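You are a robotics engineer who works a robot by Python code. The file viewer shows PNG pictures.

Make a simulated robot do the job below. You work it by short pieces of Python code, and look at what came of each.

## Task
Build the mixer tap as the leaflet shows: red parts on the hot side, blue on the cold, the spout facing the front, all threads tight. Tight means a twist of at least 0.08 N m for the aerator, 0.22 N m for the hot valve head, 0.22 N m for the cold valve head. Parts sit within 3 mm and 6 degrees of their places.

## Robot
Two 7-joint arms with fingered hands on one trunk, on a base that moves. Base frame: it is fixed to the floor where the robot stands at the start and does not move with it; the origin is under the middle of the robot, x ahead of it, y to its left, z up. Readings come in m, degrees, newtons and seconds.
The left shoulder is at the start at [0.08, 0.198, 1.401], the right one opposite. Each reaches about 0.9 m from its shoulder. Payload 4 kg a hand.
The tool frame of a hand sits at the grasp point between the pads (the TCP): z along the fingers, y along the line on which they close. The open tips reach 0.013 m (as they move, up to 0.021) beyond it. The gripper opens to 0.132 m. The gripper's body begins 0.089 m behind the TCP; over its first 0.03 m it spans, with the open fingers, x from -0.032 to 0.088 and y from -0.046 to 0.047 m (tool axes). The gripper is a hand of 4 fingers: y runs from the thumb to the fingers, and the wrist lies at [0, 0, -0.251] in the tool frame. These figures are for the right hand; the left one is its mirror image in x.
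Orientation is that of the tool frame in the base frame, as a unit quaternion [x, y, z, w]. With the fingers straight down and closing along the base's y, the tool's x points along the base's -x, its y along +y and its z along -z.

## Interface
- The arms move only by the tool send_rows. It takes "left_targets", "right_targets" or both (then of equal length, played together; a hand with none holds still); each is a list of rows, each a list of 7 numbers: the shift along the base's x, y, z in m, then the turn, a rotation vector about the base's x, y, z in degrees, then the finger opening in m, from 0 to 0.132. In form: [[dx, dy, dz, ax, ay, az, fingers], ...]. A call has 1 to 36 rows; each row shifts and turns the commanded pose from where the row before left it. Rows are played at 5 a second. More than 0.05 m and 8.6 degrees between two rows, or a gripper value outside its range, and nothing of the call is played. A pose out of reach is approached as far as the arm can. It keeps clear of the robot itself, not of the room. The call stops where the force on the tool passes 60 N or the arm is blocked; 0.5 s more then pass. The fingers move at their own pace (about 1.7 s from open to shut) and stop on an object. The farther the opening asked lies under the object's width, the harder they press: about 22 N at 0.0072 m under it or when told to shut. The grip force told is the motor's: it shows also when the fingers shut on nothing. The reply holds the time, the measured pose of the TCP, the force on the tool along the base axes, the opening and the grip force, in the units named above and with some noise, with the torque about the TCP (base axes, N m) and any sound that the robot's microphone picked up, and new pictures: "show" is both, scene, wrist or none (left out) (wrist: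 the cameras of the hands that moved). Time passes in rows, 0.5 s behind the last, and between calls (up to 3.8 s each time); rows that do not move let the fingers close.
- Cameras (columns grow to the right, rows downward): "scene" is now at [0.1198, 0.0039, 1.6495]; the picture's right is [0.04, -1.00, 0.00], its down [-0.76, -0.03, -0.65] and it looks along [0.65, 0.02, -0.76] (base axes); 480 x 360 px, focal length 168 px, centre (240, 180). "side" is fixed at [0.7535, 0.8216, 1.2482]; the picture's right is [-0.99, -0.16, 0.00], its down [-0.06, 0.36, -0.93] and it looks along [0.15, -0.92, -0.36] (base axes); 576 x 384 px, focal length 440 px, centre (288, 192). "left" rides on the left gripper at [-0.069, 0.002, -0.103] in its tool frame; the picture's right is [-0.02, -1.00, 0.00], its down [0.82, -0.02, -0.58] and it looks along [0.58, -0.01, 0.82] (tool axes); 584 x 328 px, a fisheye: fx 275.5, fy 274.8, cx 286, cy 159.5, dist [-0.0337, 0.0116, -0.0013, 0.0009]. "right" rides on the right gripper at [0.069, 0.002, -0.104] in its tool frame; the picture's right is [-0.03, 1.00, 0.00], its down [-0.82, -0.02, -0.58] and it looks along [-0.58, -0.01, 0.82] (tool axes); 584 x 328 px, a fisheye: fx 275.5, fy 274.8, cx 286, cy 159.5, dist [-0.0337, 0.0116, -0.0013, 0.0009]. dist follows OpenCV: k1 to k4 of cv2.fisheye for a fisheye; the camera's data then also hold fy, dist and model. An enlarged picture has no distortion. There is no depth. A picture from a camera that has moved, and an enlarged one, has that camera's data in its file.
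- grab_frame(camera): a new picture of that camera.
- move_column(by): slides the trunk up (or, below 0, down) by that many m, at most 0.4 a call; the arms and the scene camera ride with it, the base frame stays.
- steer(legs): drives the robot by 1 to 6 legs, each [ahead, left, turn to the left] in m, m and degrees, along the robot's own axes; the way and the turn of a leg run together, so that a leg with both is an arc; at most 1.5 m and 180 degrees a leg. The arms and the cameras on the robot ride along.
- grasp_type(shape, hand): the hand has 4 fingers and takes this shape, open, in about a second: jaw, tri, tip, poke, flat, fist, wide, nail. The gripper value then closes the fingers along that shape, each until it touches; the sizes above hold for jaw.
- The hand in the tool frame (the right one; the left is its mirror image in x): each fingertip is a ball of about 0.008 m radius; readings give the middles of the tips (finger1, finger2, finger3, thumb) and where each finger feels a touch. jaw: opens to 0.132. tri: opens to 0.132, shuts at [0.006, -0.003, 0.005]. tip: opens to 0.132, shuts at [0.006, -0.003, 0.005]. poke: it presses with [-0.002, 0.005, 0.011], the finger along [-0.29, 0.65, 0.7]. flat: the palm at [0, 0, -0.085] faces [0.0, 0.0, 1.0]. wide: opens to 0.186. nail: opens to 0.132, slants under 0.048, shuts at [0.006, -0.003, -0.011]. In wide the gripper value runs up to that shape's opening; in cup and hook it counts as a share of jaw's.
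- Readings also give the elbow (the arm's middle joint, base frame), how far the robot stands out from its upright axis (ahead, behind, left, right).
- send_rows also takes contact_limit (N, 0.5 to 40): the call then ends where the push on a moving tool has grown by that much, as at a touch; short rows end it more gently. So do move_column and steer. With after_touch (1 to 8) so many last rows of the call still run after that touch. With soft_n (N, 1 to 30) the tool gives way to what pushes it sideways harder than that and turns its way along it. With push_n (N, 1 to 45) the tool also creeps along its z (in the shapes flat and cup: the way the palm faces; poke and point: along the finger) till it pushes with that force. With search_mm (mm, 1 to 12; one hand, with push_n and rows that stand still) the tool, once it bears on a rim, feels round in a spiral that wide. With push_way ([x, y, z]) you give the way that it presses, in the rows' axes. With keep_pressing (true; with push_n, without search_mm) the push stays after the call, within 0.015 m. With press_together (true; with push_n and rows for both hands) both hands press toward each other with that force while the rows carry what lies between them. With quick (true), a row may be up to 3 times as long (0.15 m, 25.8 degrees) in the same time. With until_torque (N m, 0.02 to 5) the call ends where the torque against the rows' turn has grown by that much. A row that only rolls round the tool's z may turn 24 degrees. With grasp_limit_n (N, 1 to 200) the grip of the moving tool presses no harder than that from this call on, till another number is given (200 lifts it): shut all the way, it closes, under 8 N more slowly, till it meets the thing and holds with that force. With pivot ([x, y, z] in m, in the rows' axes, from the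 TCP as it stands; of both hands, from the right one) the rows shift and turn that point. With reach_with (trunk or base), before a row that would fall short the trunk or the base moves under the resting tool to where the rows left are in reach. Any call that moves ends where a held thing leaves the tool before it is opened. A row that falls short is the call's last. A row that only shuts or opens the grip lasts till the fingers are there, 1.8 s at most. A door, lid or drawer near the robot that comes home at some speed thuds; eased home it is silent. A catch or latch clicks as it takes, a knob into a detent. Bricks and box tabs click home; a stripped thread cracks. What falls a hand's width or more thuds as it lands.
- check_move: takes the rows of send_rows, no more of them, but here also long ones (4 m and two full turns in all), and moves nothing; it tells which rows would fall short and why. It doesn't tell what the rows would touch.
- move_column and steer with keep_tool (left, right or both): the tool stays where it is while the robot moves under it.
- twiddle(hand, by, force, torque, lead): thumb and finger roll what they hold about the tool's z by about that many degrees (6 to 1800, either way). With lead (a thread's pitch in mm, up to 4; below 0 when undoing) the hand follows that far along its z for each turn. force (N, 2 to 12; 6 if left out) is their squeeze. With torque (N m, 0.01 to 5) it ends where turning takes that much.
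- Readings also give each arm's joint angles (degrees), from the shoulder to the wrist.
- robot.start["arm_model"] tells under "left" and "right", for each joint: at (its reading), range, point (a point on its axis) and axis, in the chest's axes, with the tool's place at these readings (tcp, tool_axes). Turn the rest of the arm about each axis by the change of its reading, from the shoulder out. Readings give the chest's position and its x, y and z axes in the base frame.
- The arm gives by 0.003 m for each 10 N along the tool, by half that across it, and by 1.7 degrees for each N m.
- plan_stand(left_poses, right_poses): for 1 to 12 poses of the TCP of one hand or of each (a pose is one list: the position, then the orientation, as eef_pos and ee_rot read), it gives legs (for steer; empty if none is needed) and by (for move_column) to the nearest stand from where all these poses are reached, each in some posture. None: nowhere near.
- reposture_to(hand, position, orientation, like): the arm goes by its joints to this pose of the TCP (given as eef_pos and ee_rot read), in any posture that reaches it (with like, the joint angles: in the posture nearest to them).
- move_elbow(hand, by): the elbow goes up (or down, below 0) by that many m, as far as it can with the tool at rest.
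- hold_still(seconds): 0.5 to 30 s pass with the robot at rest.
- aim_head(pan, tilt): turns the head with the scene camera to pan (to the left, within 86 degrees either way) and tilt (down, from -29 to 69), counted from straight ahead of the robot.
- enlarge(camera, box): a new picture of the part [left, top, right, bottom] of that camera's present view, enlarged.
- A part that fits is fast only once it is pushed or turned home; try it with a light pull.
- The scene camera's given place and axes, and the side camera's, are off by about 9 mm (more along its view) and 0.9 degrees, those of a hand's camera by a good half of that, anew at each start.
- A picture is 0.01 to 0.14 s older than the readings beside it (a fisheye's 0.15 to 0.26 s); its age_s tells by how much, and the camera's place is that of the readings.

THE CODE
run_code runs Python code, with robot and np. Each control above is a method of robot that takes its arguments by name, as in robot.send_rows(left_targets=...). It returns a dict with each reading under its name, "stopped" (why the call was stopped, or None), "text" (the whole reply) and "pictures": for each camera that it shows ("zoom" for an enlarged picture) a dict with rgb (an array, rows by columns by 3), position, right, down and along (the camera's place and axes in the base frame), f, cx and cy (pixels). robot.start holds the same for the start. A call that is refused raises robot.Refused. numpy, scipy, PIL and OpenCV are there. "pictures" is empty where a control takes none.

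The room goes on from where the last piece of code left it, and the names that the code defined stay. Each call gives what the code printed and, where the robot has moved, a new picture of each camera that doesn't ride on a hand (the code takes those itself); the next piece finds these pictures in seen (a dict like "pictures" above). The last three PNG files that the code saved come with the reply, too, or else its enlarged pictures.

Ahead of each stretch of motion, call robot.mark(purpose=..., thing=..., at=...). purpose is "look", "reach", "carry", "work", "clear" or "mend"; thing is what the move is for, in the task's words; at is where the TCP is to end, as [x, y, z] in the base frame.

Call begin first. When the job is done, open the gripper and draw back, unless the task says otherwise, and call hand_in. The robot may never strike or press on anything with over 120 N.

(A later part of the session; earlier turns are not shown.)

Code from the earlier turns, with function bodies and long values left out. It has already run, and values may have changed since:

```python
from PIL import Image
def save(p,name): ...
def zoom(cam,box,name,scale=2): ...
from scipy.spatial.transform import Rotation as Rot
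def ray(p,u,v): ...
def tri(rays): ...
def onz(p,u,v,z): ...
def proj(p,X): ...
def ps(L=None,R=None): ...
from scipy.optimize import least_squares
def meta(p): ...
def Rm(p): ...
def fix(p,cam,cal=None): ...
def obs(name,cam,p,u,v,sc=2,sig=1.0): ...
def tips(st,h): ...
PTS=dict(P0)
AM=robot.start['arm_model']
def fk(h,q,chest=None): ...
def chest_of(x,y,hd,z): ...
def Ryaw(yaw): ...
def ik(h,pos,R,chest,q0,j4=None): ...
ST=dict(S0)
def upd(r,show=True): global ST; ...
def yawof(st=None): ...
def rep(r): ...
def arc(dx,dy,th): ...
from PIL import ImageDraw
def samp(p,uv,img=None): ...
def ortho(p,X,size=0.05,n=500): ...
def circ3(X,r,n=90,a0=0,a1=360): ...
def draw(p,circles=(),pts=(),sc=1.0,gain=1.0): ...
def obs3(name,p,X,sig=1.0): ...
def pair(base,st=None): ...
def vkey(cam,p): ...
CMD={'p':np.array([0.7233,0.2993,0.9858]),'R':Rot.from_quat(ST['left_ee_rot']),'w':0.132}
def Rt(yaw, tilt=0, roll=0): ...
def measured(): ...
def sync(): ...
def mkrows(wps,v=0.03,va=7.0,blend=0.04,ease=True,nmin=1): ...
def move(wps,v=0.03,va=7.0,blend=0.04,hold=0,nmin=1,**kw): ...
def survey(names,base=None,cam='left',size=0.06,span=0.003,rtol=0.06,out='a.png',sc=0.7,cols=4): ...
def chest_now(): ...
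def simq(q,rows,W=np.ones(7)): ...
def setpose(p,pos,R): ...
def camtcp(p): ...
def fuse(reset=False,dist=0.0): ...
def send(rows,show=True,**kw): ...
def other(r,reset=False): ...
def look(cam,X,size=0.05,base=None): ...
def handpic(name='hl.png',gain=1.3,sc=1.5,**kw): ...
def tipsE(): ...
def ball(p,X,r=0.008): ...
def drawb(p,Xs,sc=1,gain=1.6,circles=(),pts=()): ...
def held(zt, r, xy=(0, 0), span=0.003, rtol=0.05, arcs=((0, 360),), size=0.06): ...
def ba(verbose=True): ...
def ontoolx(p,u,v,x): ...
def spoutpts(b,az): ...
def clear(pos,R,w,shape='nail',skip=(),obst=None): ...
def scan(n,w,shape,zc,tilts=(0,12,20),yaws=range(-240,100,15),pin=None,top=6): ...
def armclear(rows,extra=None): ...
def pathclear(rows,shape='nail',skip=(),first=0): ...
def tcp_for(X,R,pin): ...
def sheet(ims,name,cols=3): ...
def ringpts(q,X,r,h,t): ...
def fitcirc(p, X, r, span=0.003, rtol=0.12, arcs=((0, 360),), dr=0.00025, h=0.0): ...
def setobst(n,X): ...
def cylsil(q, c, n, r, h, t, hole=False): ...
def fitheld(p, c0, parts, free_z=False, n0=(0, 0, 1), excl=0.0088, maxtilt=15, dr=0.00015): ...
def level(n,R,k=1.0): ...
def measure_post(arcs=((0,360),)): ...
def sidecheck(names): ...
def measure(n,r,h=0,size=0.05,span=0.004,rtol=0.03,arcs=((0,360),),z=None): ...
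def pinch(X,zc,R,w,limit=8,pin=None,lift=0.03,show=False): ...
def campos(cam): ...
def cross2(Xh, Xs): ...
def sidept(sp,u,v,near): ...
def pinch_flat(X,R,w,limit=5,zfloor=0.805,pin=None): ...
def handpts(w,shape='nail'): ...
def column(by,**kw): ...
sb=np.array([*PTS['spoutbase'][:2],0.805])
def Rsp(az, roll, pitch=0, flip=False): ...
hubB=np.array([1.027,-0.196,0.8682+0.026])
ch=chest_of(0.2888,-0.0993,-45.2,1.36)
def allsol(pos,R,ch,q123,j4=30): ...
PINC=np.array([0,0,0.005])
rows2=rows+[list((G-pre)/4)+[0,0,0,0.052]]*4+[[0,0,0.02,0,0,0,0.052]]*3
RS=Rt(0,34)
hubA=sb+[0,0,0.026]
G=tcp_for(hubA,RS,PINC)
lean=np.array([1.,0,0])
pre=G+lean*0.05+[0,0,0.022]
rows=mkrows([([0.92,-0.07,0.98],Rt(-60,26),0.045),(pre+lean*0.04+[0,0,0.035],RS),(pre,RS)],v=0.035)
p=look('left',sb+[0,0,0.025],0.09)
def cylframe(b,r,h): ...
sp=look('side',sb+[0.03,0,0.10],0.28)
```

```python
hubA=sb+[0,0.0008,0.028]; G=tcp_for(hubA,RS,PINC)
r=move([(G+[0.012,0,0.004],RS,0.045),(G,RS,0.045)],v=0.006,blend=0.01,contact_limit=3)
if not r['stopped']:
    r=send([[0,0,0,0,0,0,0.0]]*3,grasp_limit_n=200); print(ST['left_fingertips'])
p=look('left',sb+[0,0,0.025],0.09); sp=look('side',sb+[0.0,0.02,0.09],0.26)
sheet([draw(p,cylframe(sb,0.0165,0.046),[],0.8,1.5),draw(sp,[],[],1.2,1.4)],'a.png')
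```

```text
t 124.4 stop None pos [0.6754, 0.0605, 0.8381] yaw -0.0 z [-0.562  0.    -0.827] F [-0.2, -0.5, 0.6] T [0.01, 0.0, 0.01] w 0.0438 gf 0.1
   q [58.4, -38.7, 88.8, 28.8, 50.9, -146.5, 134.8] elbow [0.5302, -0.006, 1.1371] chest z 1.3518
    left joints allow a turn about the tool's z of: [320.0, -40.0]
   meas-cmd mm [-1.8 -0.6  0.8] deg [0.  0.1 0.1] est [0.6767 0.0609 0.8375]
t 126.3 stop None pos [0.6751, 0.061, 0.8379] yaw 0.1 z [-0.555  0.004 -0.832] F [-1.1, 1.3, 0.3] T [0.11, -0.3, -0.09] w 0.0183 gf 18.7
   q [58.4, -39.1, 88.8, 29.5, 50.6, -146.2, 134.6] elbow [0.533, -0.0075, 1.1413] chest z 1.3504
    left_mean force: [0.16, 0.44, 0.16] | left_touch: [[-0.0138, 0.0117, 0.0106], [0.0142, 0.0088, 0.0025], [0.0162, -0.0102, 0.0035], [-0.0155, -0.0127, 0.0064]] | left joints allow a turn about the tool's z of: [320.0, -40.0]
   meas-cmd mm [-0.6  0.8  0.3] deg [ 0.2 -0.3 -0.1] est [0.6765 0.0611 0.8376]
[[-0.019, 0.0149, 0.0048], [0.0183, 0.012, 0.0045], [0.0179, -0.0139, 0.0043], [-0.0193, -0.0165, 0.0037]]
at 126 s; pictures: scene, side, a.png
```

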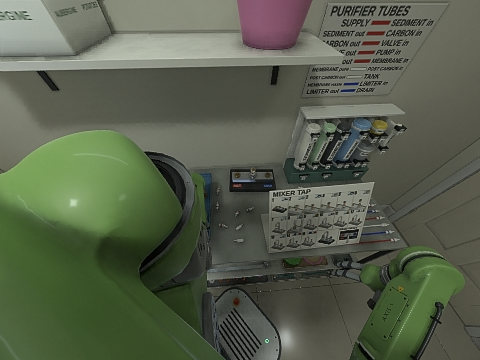

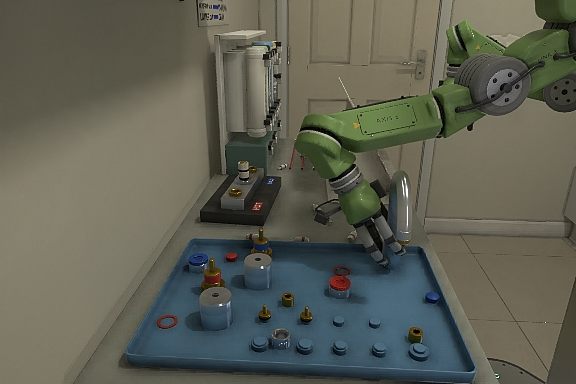

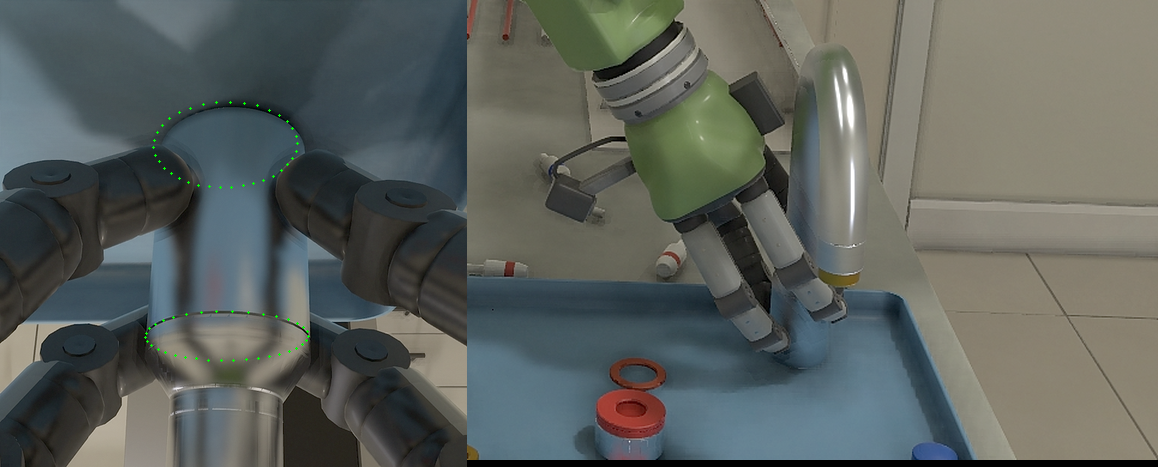

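```python
robot.mark(purpose='carry',thing='spout onto the post',at=[1.027,-0.193,0.90])
r=move([(CMD['p']+[0,0,0.046],None,0.0)],v=0.005,grasp_limit_n=14,contact_limit=10); print(ST['left_fingertips'])
b_=sb+[0,0,0.046]
p=look('left',b_+[0,0,0.01],0.1); sp=look('side',b_+[0.0,0.02,0.07],0.28)
sheet([draw(p,cylframe(b_,0.0165,0.046),[],0.8,1.5),draw(sp,[],list(spoutpts(b_,95.6)[::5,:3]),1.4,1.4)],'a.png')
```

```text
t 129.0 stop None pos [0.6764, 0.0611, 0.8837] yaw -0.3 z [-0.559 -0.005 -0.829] F [-0.5, 0.4, -2.3] T [-0.19, 0.08, 0.01] w 0.0176 gf 13.6
   q [58.5, -44.0, 96.1, 33.1, 66.4, -164.3, 149.2] elbow [0.5215, -0.0093, 1.1551] chest z 1.3504
    left_touch: [[-0.0153, 0.0093, 0.0059], [0.0147, 0.0073, 0.0017], [0.0142, -0.008, 0.0013], [-0.015, -0.0142, 0.0054]] | left joints allow a turn about the tool's z of: [320.0, -20.0]
   meas-cmd mm [-0.4  0.3  0.3] deg [-0.4  0.1 -0.1] est [0.6764 0.0612 0.8837]
[[-0.0182, 0.0135, 0.0046], [0.0183, 0.012, 0.0045], [0.0186, -0.0099, 0.0031], [-0.0181, -0.0168, 0.0044]]
at 129 s; pictures: scene, side, a.png
```

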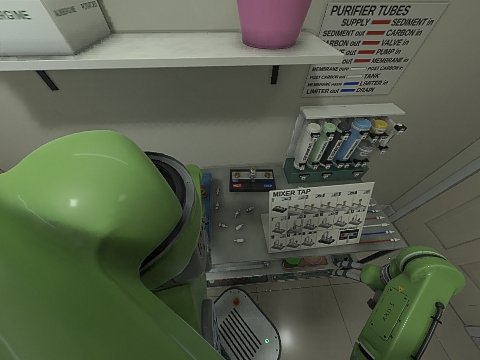

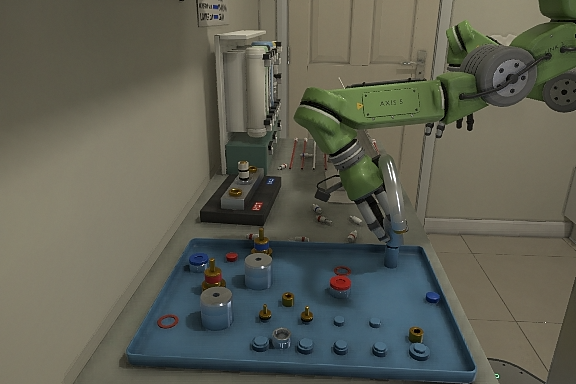

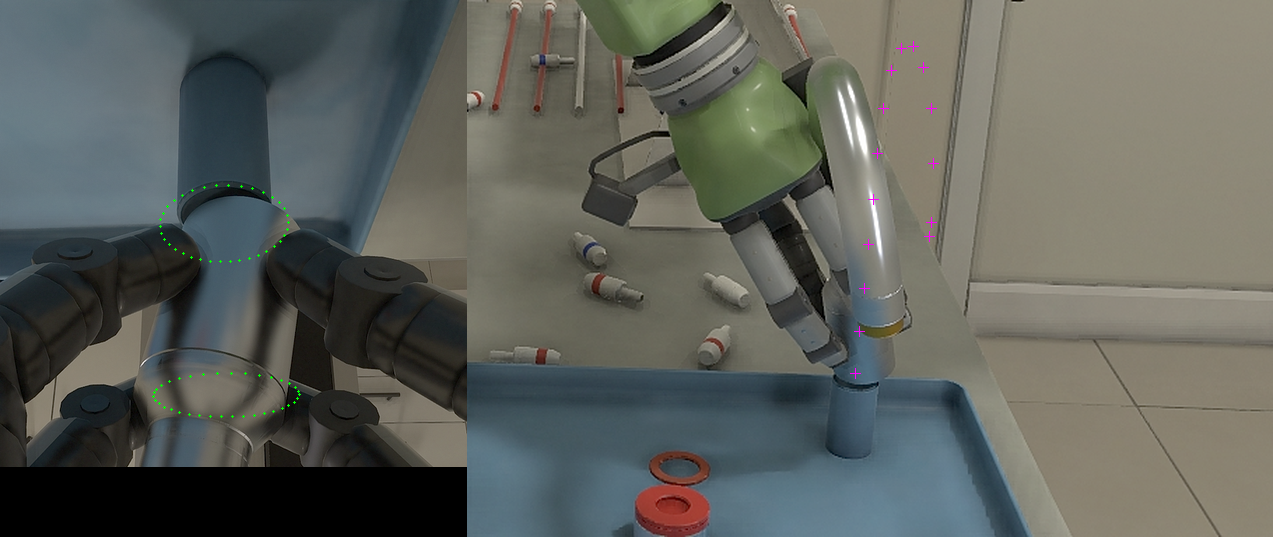

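```python
p=look('left',b_+[0.005,0,0.035],0.11); sp=look('side',b_+[0.02,0.06,0.10],0.23)
draw(p,[],[],1.5,1.5).save('a.png'); draw(sp,[],[],2.4,1.4).crop((300,0,1100,922)).save('b.png')
```

```text
at 129 s; pictures: a.png, b.png
```

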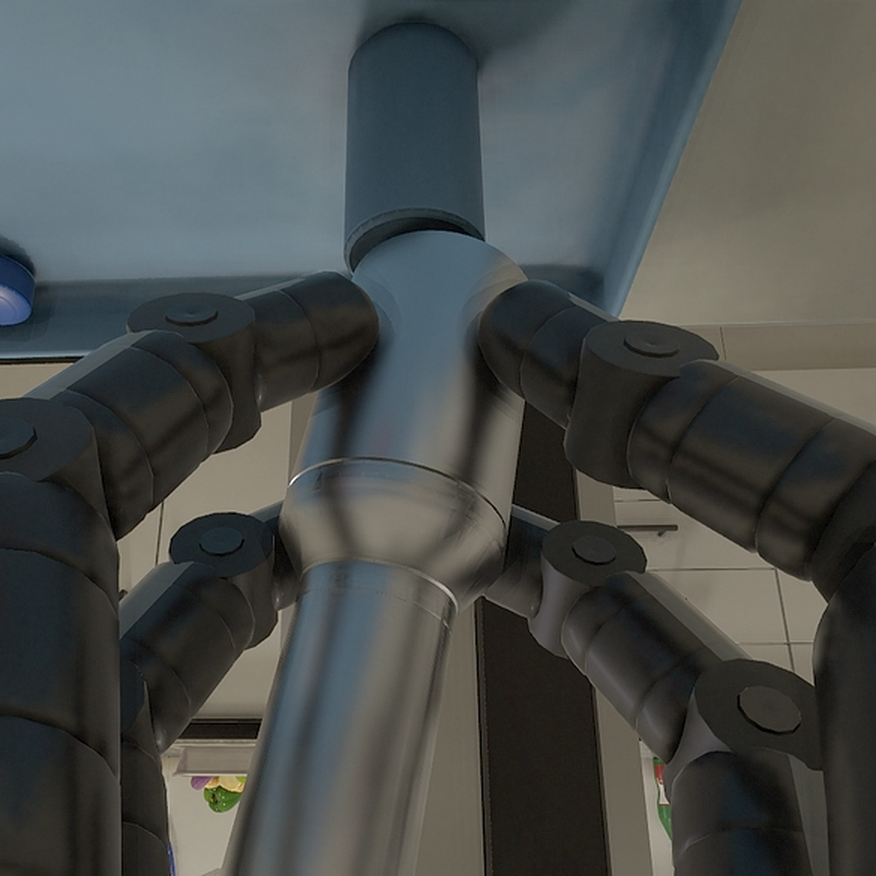

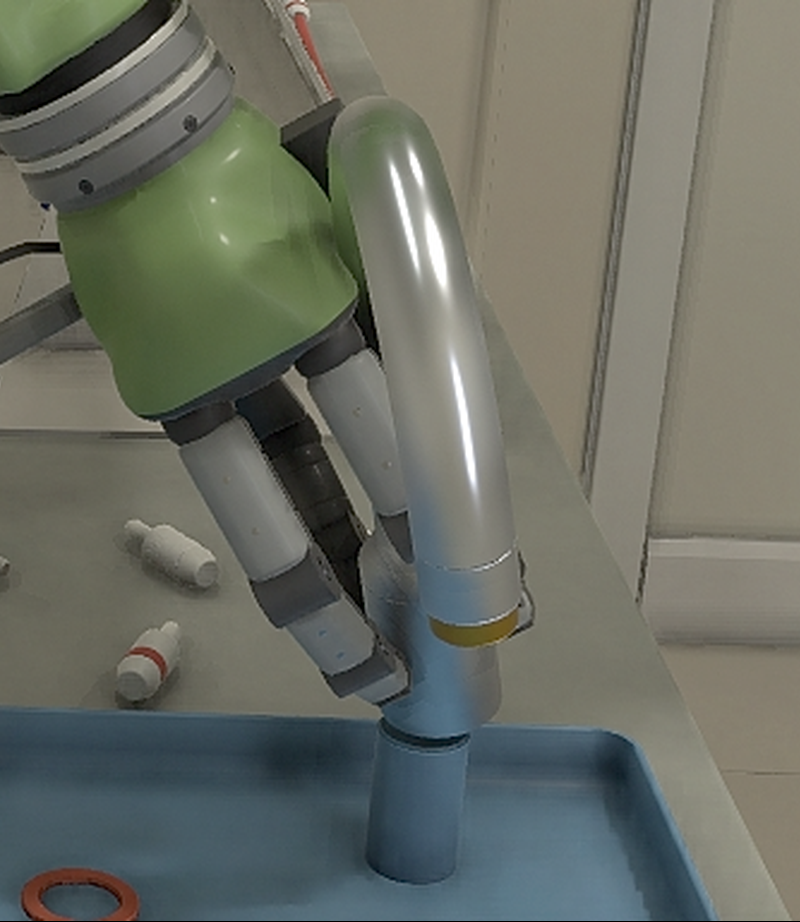

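```python
SM=dict(D=0.121,zc=0.139,zt=0.116,rh=0.0165,rt=0.0115,rb=0.0103,zh=0.046)
def spoutaxis(m):
    Rr=m['D']/2; t=np.linspace(0,np.pi,200)
    return np.concatenate([np.stack([0*t,0*t,np.linspace(0.05,m['zc'],200)],1),np.stack([Rr*(1-np.cos(t)),0*t,m['zc']+Rr*np.sin(t)],1),np.stack([0*t+m['D'],0*t,np.linspace(m['zc'],m['zt'],60)],1)])
def fitspout(data,o0,R0,free=False,sig_r=0.3):
    keys=list(SM); rays=[(k,)+ray(fix(pp,pp['cam']),u,v) for k,pp,u,v in data]
    def f(x):
        o=o0+x[:3]; R=Rot.from_rotvec(x[3:6])*R0; m=dict(SM)
        if free: m={k:SM[k]+x[6+i] for i,k in enumerate(keys)}
        A=spoutaxis(m); res=[]
        for k,c,d in rays:
            c=R.inv().apply(c-o); d=R.inv().apply(d)
            if k=='hub': n=np.cross(d,[0,0,1.]); res.append(abs(c@n)/np.linalg.norm(n)-m['rh'])
            elif k in('col','arc','out'):
                B=A[:200] if k=='col' else (A[300:] if k=='out' else A[200:400])
                res.append(np.linalg.norm(np.cross(B-c,d),axis=1).min()-m['rt'])
            else:
                z,cx,rr={'bot':(0.0005,0,m['rh']),'top':(m['zh'],0,m['rh']),'tip':(m['zt'],m['D'],m['rb'])}[k]
                C_=circ3([cx,0,z],rr,360); res.append(np.linalg.norm(np.cross(C_-c,d),axis=1).min())
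        res=list(np.array(res)/0.0003)+list(x[:3]/0.02)+list(x[3:6]/sig_r)
        if free: res+=list(x[6:]/np.array([.002,.003,.002,.0005,.0005,.0005,.001]))
        return np.array(res)
    s=least_squares(f,np.zeros(13 if free else 6),x_scale=0.001,diff_step=None,loss='soft_l1')
    o=o0+s.x[:3]; R=Rot.from_rotvec(s.x[3:6])*R0
    if free:
        for i,k in enumerate(keys): SM[k]+=s.x[6+i]
        print(SM)
    M_=R.as_matrix(); print('spout base',o,'axis tilt deg',np.degrees(M_[:2,2]),'az %.1f'%np.degrees(np.arctan2(M_[1,0],M_[0,0])),'rms %.2f'%np.sqrt(np.mean(s.fun[:len(data)]**2)))
    return o,R
def drawspout(pp,o,R,sc=1,gain=1.5):
    im=draw(pp,[],[],sc,gain); D=ImageDraw.Draw(im); q=fix(pp,pp['cam'])
    P_=np.concatenate([circ3([0,0,0],SM['rh'],30),circ3([0,0,SM['zh']],SM['rh'],30),circ3([SM['D'],0,SM['zt']],SM['rb'],20),spoutaxis(SM)[::15]])
    for u,v in proj(q,R.apply(P_)+o)*sc: D.ellipse([u-1,v-1,u+1,v+1],fill=(0,255,0))
    return im
dat=[('hub',p,u/1.5,v/1.5) for u,v in [(313,405),(297,462),(523,420),(515,480)]]+[('bot',p,u/1.5,v/1.5) for u,v in [(375,248),(437,231),(500,252)]]+[('top',p,u/1.5,v/1.5) for u,v in [(300,473),(350,458),(420,467),(470,490)]]+[('col',p,u/1.5,v/1.5) for u,v in [(285,650),(255,760),(224,870),(447,660),(432,760),(416,870)]]
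S_=lambda k,L:[(k,sp,(u+300)/2.4,v/2.4) for u,v in L]
dat+=S_('bot',[(400,729),(445,739),(490,723)])+S_('hub',[(499,685),(362,590)])+S_('out',[(410,500),(420,590),(510,500),(518,570),(490,350),(393,400)])+S_('tip',[(440,639),(475,646),(508,636)])+S_('arc',[(380,96),(345,112),(425,125),(460,220)])
R0=Rot.from_rotvec(np.radians([-8,13,0]))*Rot.from_euler('z',95.6,degrees=True)
so,sR=fitspout(dat,b_+[-0.005,-0.002,0.001],R0); so,sR=fitspout(dat,so,sR,free=True)
sheet([drawspout(p,so,sR,0.8),drawspout(sp,so,sR,1.3)],'a.png')
```

```text
Traceback (most recent call last):
  File "code78", line 40, in <module>
    so,sR=fitspout(dat,b_+[-0.005,-0.002,0.001],R0); so,sR=fitspout(dat,so,sR,free=True)
          ~~~~~~~~^^^^^^^^^^^^^^^^^^^^^^^^^^^^^^^^^
  File "code78", line 24, in fitspout
    s=least_squares(f,np.zeros(13 if free else 6),x_scale=0.001,diff_step=None,loss='soft_l1')
  File "code78", line 11, in f
    A=spoutaxis(m); res=[]
  File "code78", line 5, in spoutaxis
    return np.concatenate([np.stack([0*t,0*t,np.linspace(0.05,m['zc'],200)],1),np.stack([Rr*(1-np.cos(t)),0*t,m['zc']+Rr*np.sin(t)],1),np.stack([0*t+m['D'],0*t,np.linspace(m['zc'],m['zt'],60)],1)])
                                                                                                                                       ~~~~~~~~^^^^^^^^^^^^^^^^^^^^^^^^^^^^^^^^^^^^^^^^^^^^^^^^^^^^
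ValueError: all input arrays must have the same shape
at 129 s; pictures: none, as the robot has not moved
```

```python
def spoutaxis(m):
    Rr=m['D']/2; t=np.linspace(0,np.pi,200)
    return np.concatenate([np.stack([0*t,0*t,np.linspace(0.05,m['zc'],200)],1),np.stack([Rr*(1-np.cos(t)),0*t,m['zc']+Rr*np.sin(t)],1),np.stack([0*t[:60]+m['D'],0*t[:60],np.linspace(m['zc'],m['zt'],60)],1)])
so,sR=fitspout(dat,b_+[-0.005,-0.002,0.001],R0); so,sR=fitspout(dat,so,sR,free=True)
sheet([drawspout(p,so,sR,0.8),drawspout(sp,so,sR,1.3)],'a.png')
```

```text
spout base [0.6698 0.0556 0.8532] axis tilt deg [11.9749 10.2727] az 97.1 rms 2.95
{'D': np.float64(0.11821671311143422), 'zc': np.float64(0.13940929489695542), 'zt': np.float64(0.11713326454299881), 'rh': np.float64(0.016499145586630723), 'rt': np.float64(0.010738676790810728), 'rb': np.float64(0.010197950258514282), 'zh': np.float64(0.0457347582402685)}
spout base [0.6703 0.0552 0.8533] axis tilt deg [11.246  10.9863] az 96.7 rms 0.83
at 129 s; pictures: a.png
```

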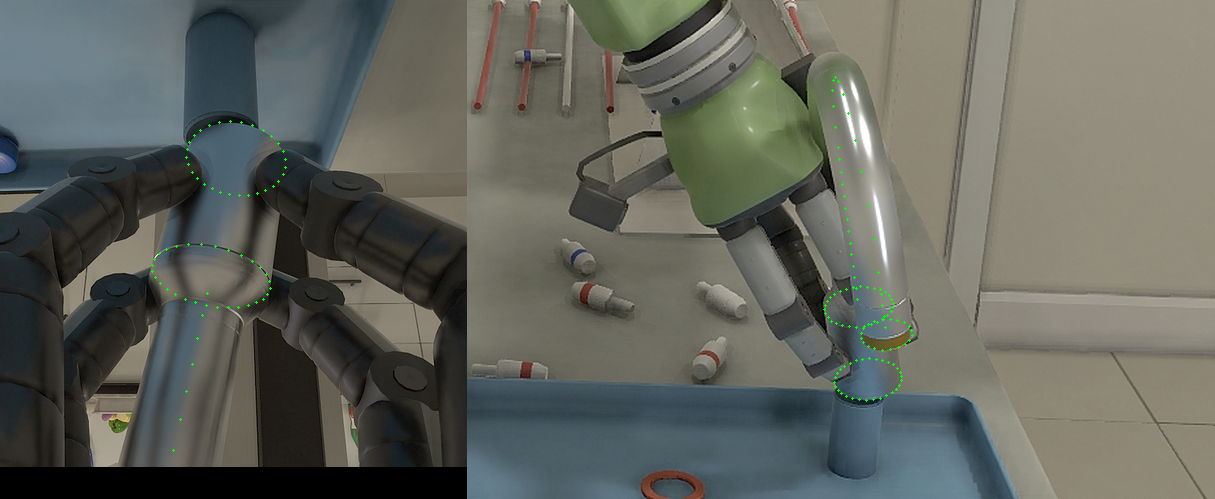

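```python
def sethold(so,sR):
    global SHp,SHR
    SHp=CMD['R'].inv().apply(so-CMD['p']); SHR=CMD['R'].inv()*sR
sethold(so,sR); print(SHp)
def hand_for(b,az):
    R=Rot.from_euler('z',az,degrees=True)*SHR.inv(); return (np.array(b)-R.apply(SHp),R,0.0)
wA=[(CMD['p']+[0.003,0,0.006],CMD['R'],0.0),hand_for([0.690,0.056,0.885],96),hand_for([0.76,0.04,0.905],60),hand_for([0.84,0.02,0.915],0),hand_for([0.90,-0.01,0.925],-60)]
wB=[hand_for([0.955,-0.06,0.935],-115),hand_for([1.012,-0.16,0.94],-165),hand_for([1.027,-0.196,0.930],-179.3)]
rows=mkrows(wA+wB,v=0.025,va=7.0,blend=0.015); print(len(rows))
rowsA,rowsB=rows[:26],rows[26:]
armclear(rows,extra=np.array([[0,0,0,0.0]]))
for q in simq(ST['left_joint angles'],rows)[::4]: print(np.round(q))
print(robot.check_move(left_targets=rows[:36])['text'][:400])
Image.new('RGB',(8,8)).save('x.png')
```

```text
[-0.0119 -0.006   0.0286]
44
arm clear spout 1.185 leaflet 0.143 q end [  37.   48.   32.    7.   66. -119. -133.]
[  58.  -44.   96.   34.   66. -164.  150.]
[  47.  -54.   96.   54.   51. -156.  143.]
[  39.  -49.   96.   51.   37. -146.  114.]
[  34.  -51.   96.   55.   22. -130.   79.]
[  34.  -54.   96.   59.   13. -113.   44.]
[ 38. -58.  96.  64.  13. -99.   9.]
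[ 44. -57.  96.  63.  24. -92. -28.]
[ 50. -47.  96.  54.  39. -95. -60.]
[  52.  -30.   96.   35.   53. -103.  -85.]
[  48.   -4.   85.   17.   63. -112. -103.]
[  42.   26.   59.    7.   67. -120. -120.]
left hand would fall short: row 1, 3, 4, 5, 6, 7, 8, 9, 10, 11, 12, 13, 14, 15, 16, 17, 18, 19, 20, 21, 22, 23, 24, 25, 26, 27, 28, 29, 30, 31, 32, 33, 34, 35, 36 (row 1: joint 3, 6 at its end (1 is at the shoulder); short by 0.004 m and 0.0 degrees; another posture of the arm reaches the last pose; with reach_with the robot looks for a place from which the rows are in reach)
left fingertips at th
at 129 s; pictures: scene, side, x.png
```

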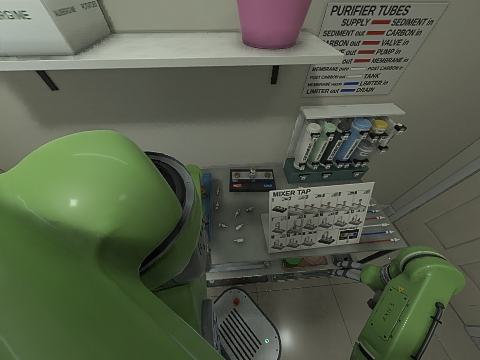

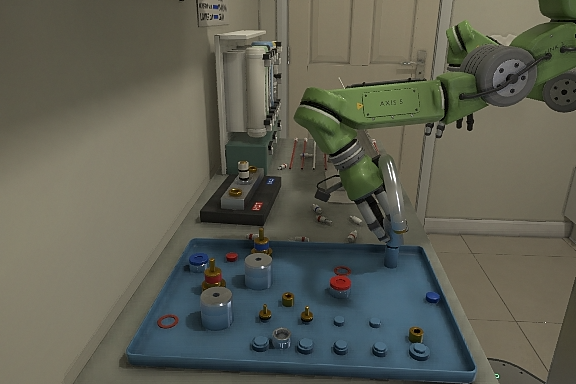

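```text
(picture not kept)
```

```python
column(0.05)
wA=[hand_for([0.705,0.054,0.900],94),hand_for([0.78,0.04,0.905],55),hand_for([0.85,0.02,0.915],0),hand_for([0.91,-0.01,0.925],-60)]
rows=mkrows(wA+wB,v=0.025,va=7.0,blend=0.015); print(len(rows))
for q in simq(ST['left_joint angles'],rows)[::5]: print(np.round(q))
print(robot.check_move(left_targets=rows[:36])['text'][:400])
so2=CMD['p']+CMD['R'].apply(SHp); sR2=CMD['R']*SHR
p=look('left',so2+[0.005,0,0.035],0.11); sp=look('side',so2+[0.02,0.06,0.10],0.26)
sheet([drawspout(p,so2,sR2,0.7),drawspout(sp,so2,sR2,1.1)],'a.png')
```

```text
t 130.2 stop None pos [0.6754, 0.0606, 0.9313] yaw -0.3 z [-0.559 -0.005 -0.829] F [0.5, 0.2, -2.1] T [-0.17, 0.03, 0.02] w 0.0169 gf 14.1
   q [58.6, -43.7, 95.6, 32.7, 64.5, -162.3, 147.3] elbow [0.5229, -0.0076, 1.2077] chest z 1.4029
    left_touch: [[-0.0144, 0.0088, 0.0059], [0.0145, 0.0086, 0.0023], [0.0143, -0.0078, 0.0021], [-0.0143, -0.014, 0.0059]]
   meas-cmd mm [-0.9 -0.2 -1.2] est [0.6757 0.061  0.9328]
43
[  57.  -45.   96.   35.   60. -158.  145.]
[  43.  -41.   81.   56.   43. -149.  129.]
[  36.  -33.   66.   69.   29. -140.   92.]
[  34.  -31.   56.   82.   18. -123.   49.]
[  39.  -31.   50.   90.   20. -108.    4.]
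[  47.  -26.   48.   90.   35. -103.  -38.]
[  51.  -15.   46.   80.   56. -113.  -69.]
[  48.    5.   41.   61.   70. -124.  -92.]
[  40.   37.   21.   37.   71. -126. -120.]
left hand would fall short: row 3 (row 3: the arm would meet the robot's body; short by 0.006 m and 3.0 degrees; another posture of the arm reaches the last pose; with reach_with the robot looks for a place from which the rows are in reach)
left fingertips at the last pose, as now bent (base frame): [[0.959, -0.099, 0.96], [0.983, -0.121, 0.974], [0.999, -0.108, 0.971], [0.981, -0.08, 0.955]]
at 130 s; pictures: scene, side, a.png
```

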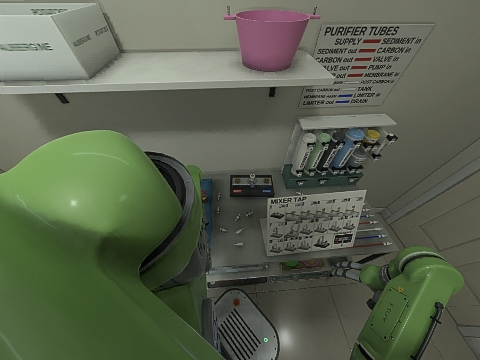

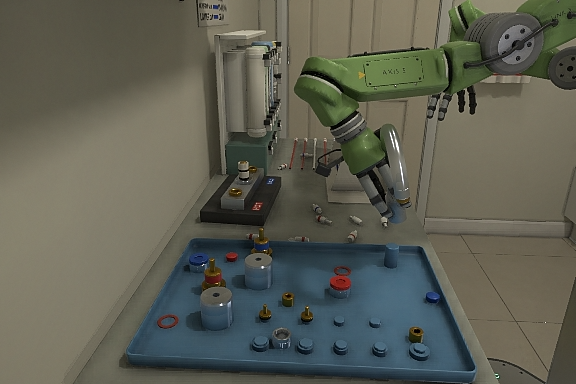

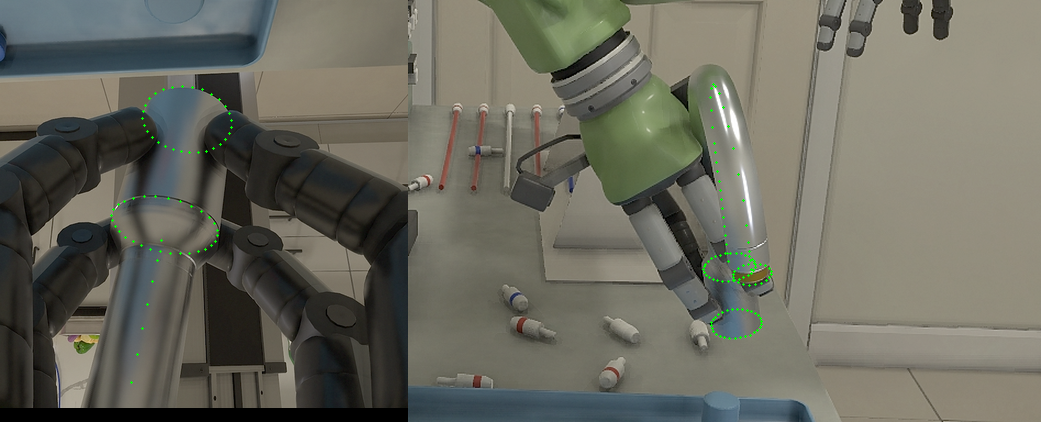

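```python
wA=[hand_for([0.745,0.05,0.900],90),hand_for([0.805,0.035,0.905],50),hand_for([0.865,0.02,0.915],0),hand_for([0.915,-0.01,0.925],-60)]
rows=mkrows(wA+wB,v=0.025,va=7.0,blend=0.015); print(len(rows))
t=robot.check_move(left_targets=rows[:36])['text']; print(t[:200])
if t.startswith('every'):
    r=send(rows[:30],grasp_limit_n=20)
    rows=mkrows(wB[(0 if np.degrees(np.arctan2(*(CMD['R']*SHR).as_matrix()[1::-1,0]))>-105 else 1):],v=0.025,va=7.0,blend=0.015)
    print(len(rows),robot.check_move(left_targets=rows)['text'][:200])
    so2=CMD['p']+CMD['R'].apply(SHp); sR2=CMD['R']*SHR
    p=look('left',so2+[0.0,0,0.035],0.11); sp=look('side',so2+[0.0,0.0,0.10],0.3)
    sheet([drawspout(p,so2,sR2,0.7),drawspout(sp,so2,sR2,1.1)],'a.png')
```

```text
43
every row is in reach
left fingertips at the last pose, as now bent (base frame): [[0.958, -0.099, 0.96], [0.983, -0.122, 0.974], [0.999, -0.108, 0.97], [0.981, -0.08, 0.955]]
t 136.7 stop None pos [0.9403, -0.0401, 0.9626] yaw 176.2 z [ 0.351 -0.236 -0.906] F [-1.2, 0.5, -2.6] T [0.1, -0.02, 0.02] w 0.0177 gf 20.1
   q [50.7, -19.9, 54.1, 75.5, 50.8, -109.3, -64.0] elbow [0.551, -0.0102, 1.1235] chest z 1.3988
    left_touch: [[-0.0152, 0.0081, 0.0076], [0.0147, 0.005, 0.0015], [0.0143, -0.0075, 0.0024], [-0.0151, -0.0146, 0.0071]] | left joints allow a turn about the tool's z of: [110.0, -250.0]
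   meas-cmd mm [ 0.8  0.5 -0.6] deg [-0.4  0.1  0.1] est [ 0.9403 -0.0406  0.9624]
14 every row is in reach
left fingertips at the last pose, as now bent (base frame): [[1.015, -0.18, 0.953], [1.019, -0.214, 0.967], [1.036, -0.215, 0.964], [1.043, -0.181, 0.948]]
at 137 s; pictures: scene, side, a.png
```

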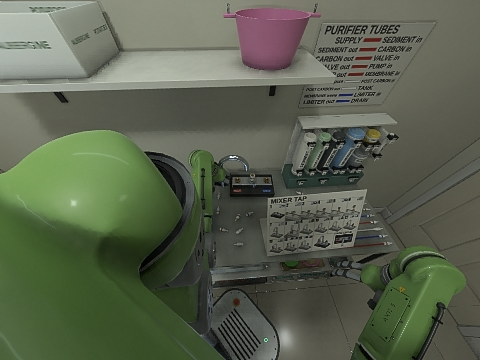

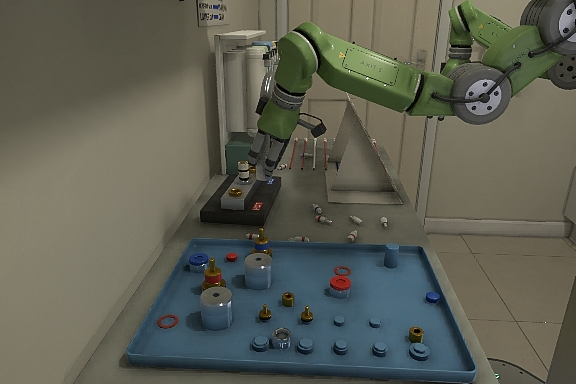

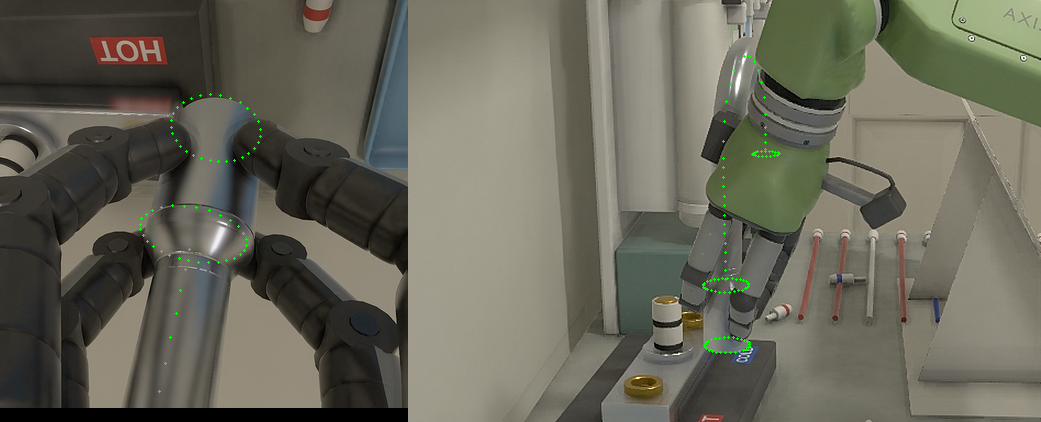

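```python
r=send(rows)
so2=CMD['p']+CMD['R'].apply(SHp); sR2=CMD['R']*SHR
p=look('left',so2+[0.0,0,0.012],0.11); sp=look('side',so2+[-0.05,0.0,0.07],0.28); sc_=look('scene',so2+[-0.05,0,0.08],0.26)
drawspout(p,so2,sR2,1.5).save('a.png'); drawspout(sp,so2,sR2,2.4).crop((300,0,1200,922)).save('b.png'); drawspout(sc_,so2,sR2,2.4).crop((200,0,1000,864)).save('c.png')
```

```text
t 140.8 stop None pos [1.0281, -0.196, 0.9632] yaw 90.6 z [-0.203 -0.368 -0.907] F [0.1, -0.1, -2.5] T [0.02, -0.13, 0.0] w 0.0174 gf 20.1
   q [36.8, 49.8, 11.9, 25.7, 63.2, -118.2, -132.9] elbow [0.7728, -0.0592, 1.243] chest z 1.3989
    left_touch: [[-0.0142, 0.0082, 0.0073], [0.0144, 0.0043, 0.0024], [0.0139, -0.0066, 0.0018], [-0.0154, -0.015, 0.007]] | left joints allow a turn about the tool's z of: [40.0, -310.0]
   meas-cmd mm [0.8 0.1 0.8] deg [ 0.1  0.2 -0.1] est [ 1.0274 -0.196   0.962 ]
at 141 s; pictures: scene, side, a.png, b.png, c.png
```

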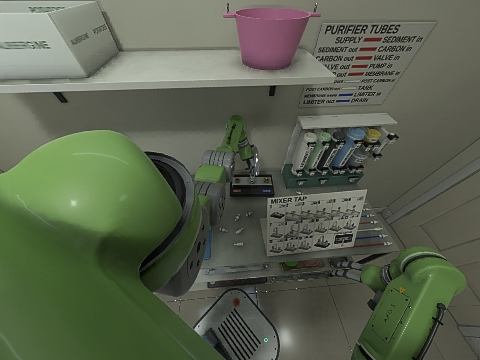

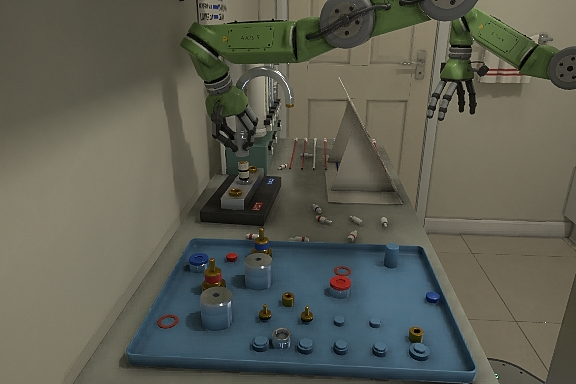

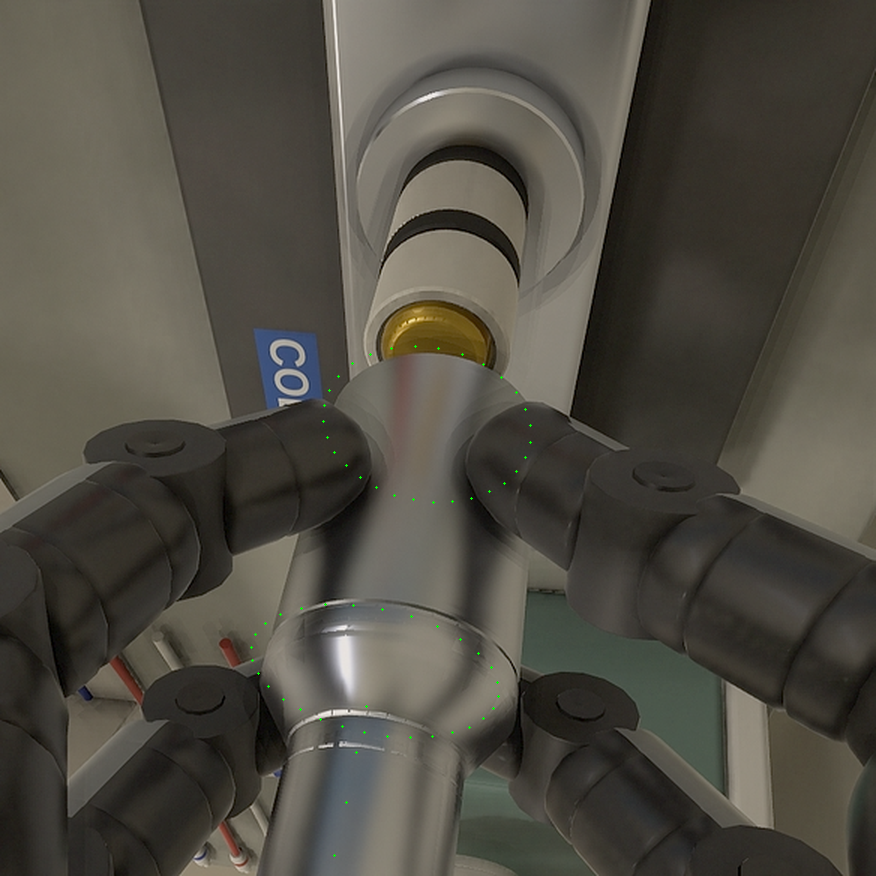

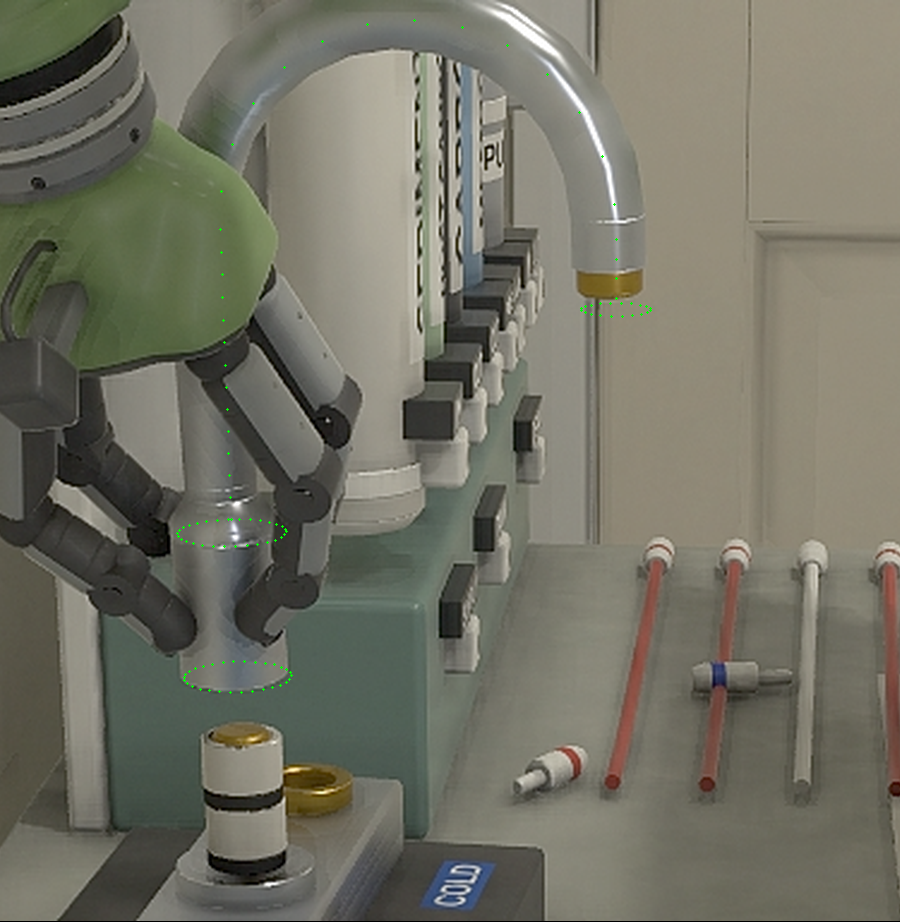

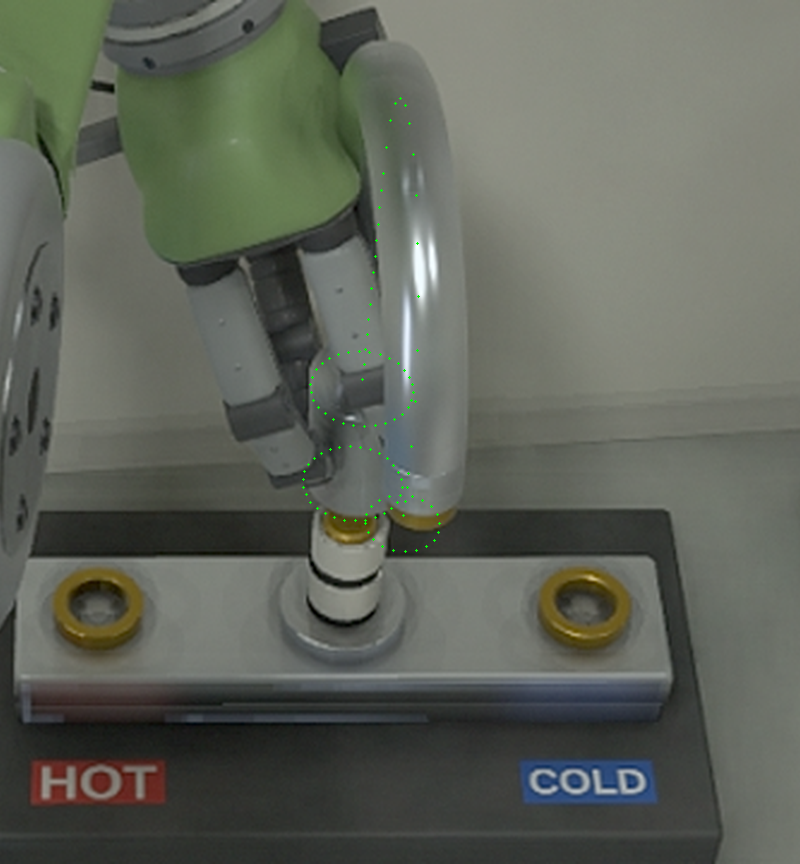

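```python
def nudge(pp,pairs):
    # shift a picture's centre so that known points fall where they are seen
    e=np.mean([np.array(uv)-proj(fix(pp,pp['cam']),X)[0] for X,uv in pairs],0); q=dict(pp); q['cx']+=e[0]; q['cy']+=e[1]; print('nudge px',e); return q
scn=nudge(sc_,[(PTS['hot'],((98+200)/2.4,603/2.4)),(PTS['cold'],((584+200)/2.4,603/2.4))])
H_=lambda k,L:[(k,p,u/1.5,v/1.5) for u,v in L]; S_=lambda k,L:[(k,sp,(u+300)/2.4,v/2.4) for u,v in L]; C_=lambda k,L:[(k,scn,(u+200)/2.4,v/2.4) for u,v in L]
dat=H_('bot',[(355,378),(430,353),(505,376)])+H_('hub',[(293,560),(277,615),(527,560),(524,630)])+H_('top',[(300,610),(360,600),(430,613),(490,642)])+H_('col',[(276,800),(260,870),(462,800),(456,870)])
dat+=S_('bot',[(200,687),(235,692),(275,685)])+S_('hub',[(178,560),(181,665),(287,655)])+S_('col',[(180,400),(185,470),(254,480)])+S_('arc',[(290,95),(340,60),(400,48),(470,65),(530,110),(565,180),(195,100),(250,25),(560,25),(620,110),(641,200)])+S_('tip',[(585,296),(610,299),(636,295),(577,290),(642,290)])
dat+=C_('out',[(447,120),(463,230),(467,350),(464,450),(378,250),(384,400)])+C_('tip',[(405,527),(425,530),(448,524)])
so,sR=fitspout(dat,so2,sR2,free=True)
Xs,rs,s_=fitcirc(p,[1.027,-0.196,0.9095],0.0122,0.003,0.0,arcs=((0,180),),h=0.0,dr=0.00015); print('stack top',Xs,s_)
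Xw,rw,s_=fitcirc(p,[1.027,-0.196,0.868],0.0213,0.003,0.02,arcs=((0,180),),h=0.0,dr=0.00015); print('washer',Xw,rw,s_)
sheet([draw(p,[(Xs,rs),(Xw,rw),(so,0.0165)],[],0.8,1.5),drawspout(sp,so,sR,1.2),drawspout(scn,so,sR,1.2)],'a.png')
```

```text
nudge px [0.1482 0.8295]
{'D': np.float64(0.11895534035217574), 'zc': np.float64(0.14175454963931836), 'zt': np.float64(0.12051192290572992), 'rh': np.float64(0.016491108432705962), 'rt': np.float64(0.010852816877371732), 'rb': np.float64(0.00965146818969556), 'zh': np.float64(0.045613161942278296)}
spout base [ 1.0289 -0.1974  0.9298] axis tilt deg [0.9556 1.5781] az -176.5 rms 1.72
stack top [ 1.0261 -0.1976  0.9095] 5.606602474493906
washer [ 1.026  -0.1965  0.868 ] 0.022106753088378645 7.410509516853728
at 141 s; pictures: a.png
```

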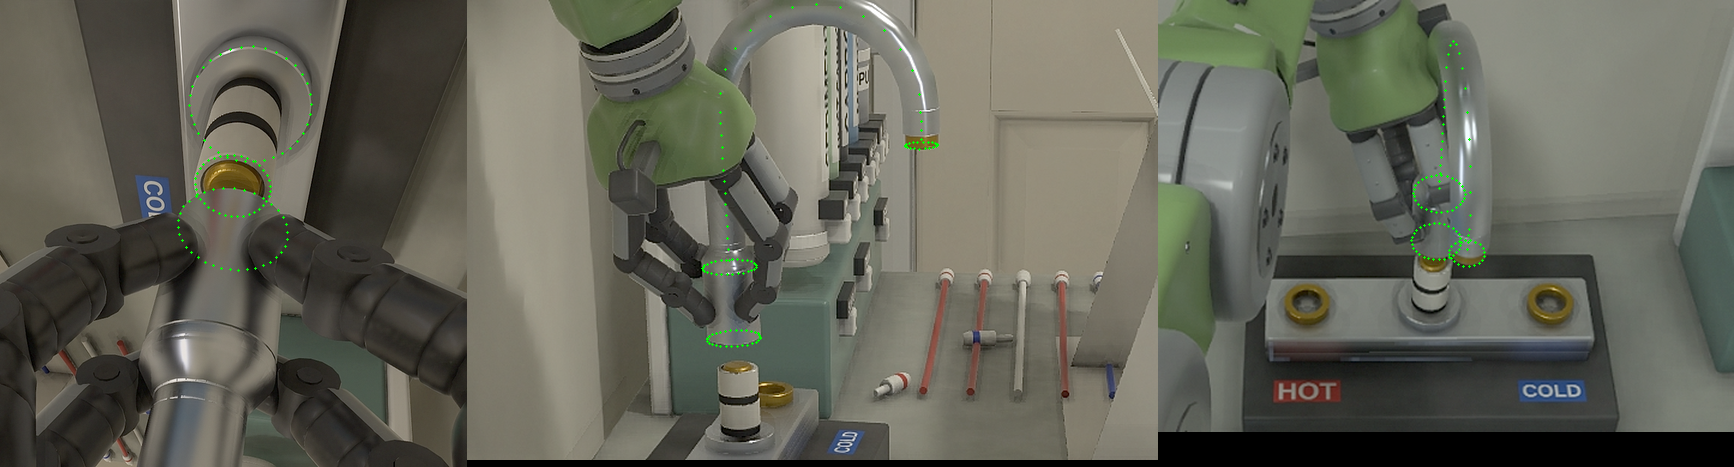

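```python
sethold(so,sR)
b0_=so+[-0.0013,0.0003,0]
w1=hand_for(b0_+[0,0,-0.012],180.7); w2=hand_for(b0_+[0,0,-0.066],180.7)
r=move([w1,w2],v=0.004,va=1.2,blend=0,contact_limit=6)
so2=CMD['p']+CMD['R'].apply(SHp); sR2=CMD['R']*SHR; print(so2)
p=look('left',so2+[0.0,0,0.0],0.09); sp=look('side',so2+[0,0.0,0.0],0.1); sc_=look('scene',so2+[-0.05,0,0.08],0.26)
sheet([drawspout(p,so2,sR2,0.75),drawspout(sp,so2,sR2,1.15),drawspout(sc_,so2,sR2,1.2)],'a.png')
```

```text
t 143.8 stop stopped in row 13 (left hand): the force on the tool changed by as much as was asked; the commanded pose now lies on the row's line, as far along as the tool got pos [1.0268, -0.1962, 0.9239] yaw 87.4 z [-0.203 -0.332 -0.921] F [-0.4, 0.3, -2.6] T [0.08, -0.12, -0.02] w 0.0171 gf 19.7
   q [35.9, 57.5, 1.6, 19.8, 54.9, -106.6, -143.9] elbow [0.7888, -0.0666, 1.2538] chest z 1.3987
    left_touch: [[-0.0137, 0.009, 0.0122], [0.0168, 0.0042, 0.0012], [0.0168, -0.0041, 0.0019], [-0.0146, -0.0165, 0.0115]] | left joints allow a turn about the tool's z of: [30.0, -320.0] | stopped in row 13 (left hand): the force on the tool changed by as much as was asked; the commanded pose now lies on the row's line, as far along as the tool got
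   meas-cmd mm [ 1.  -0.  27.8] deg [ 0.1 -0.   0. ] est [ 1.0267 -0.1966  0.9238]
[ 1.0286 -0.1971  0.8917]
at 144 s; pictures: scene, side, a.png
```

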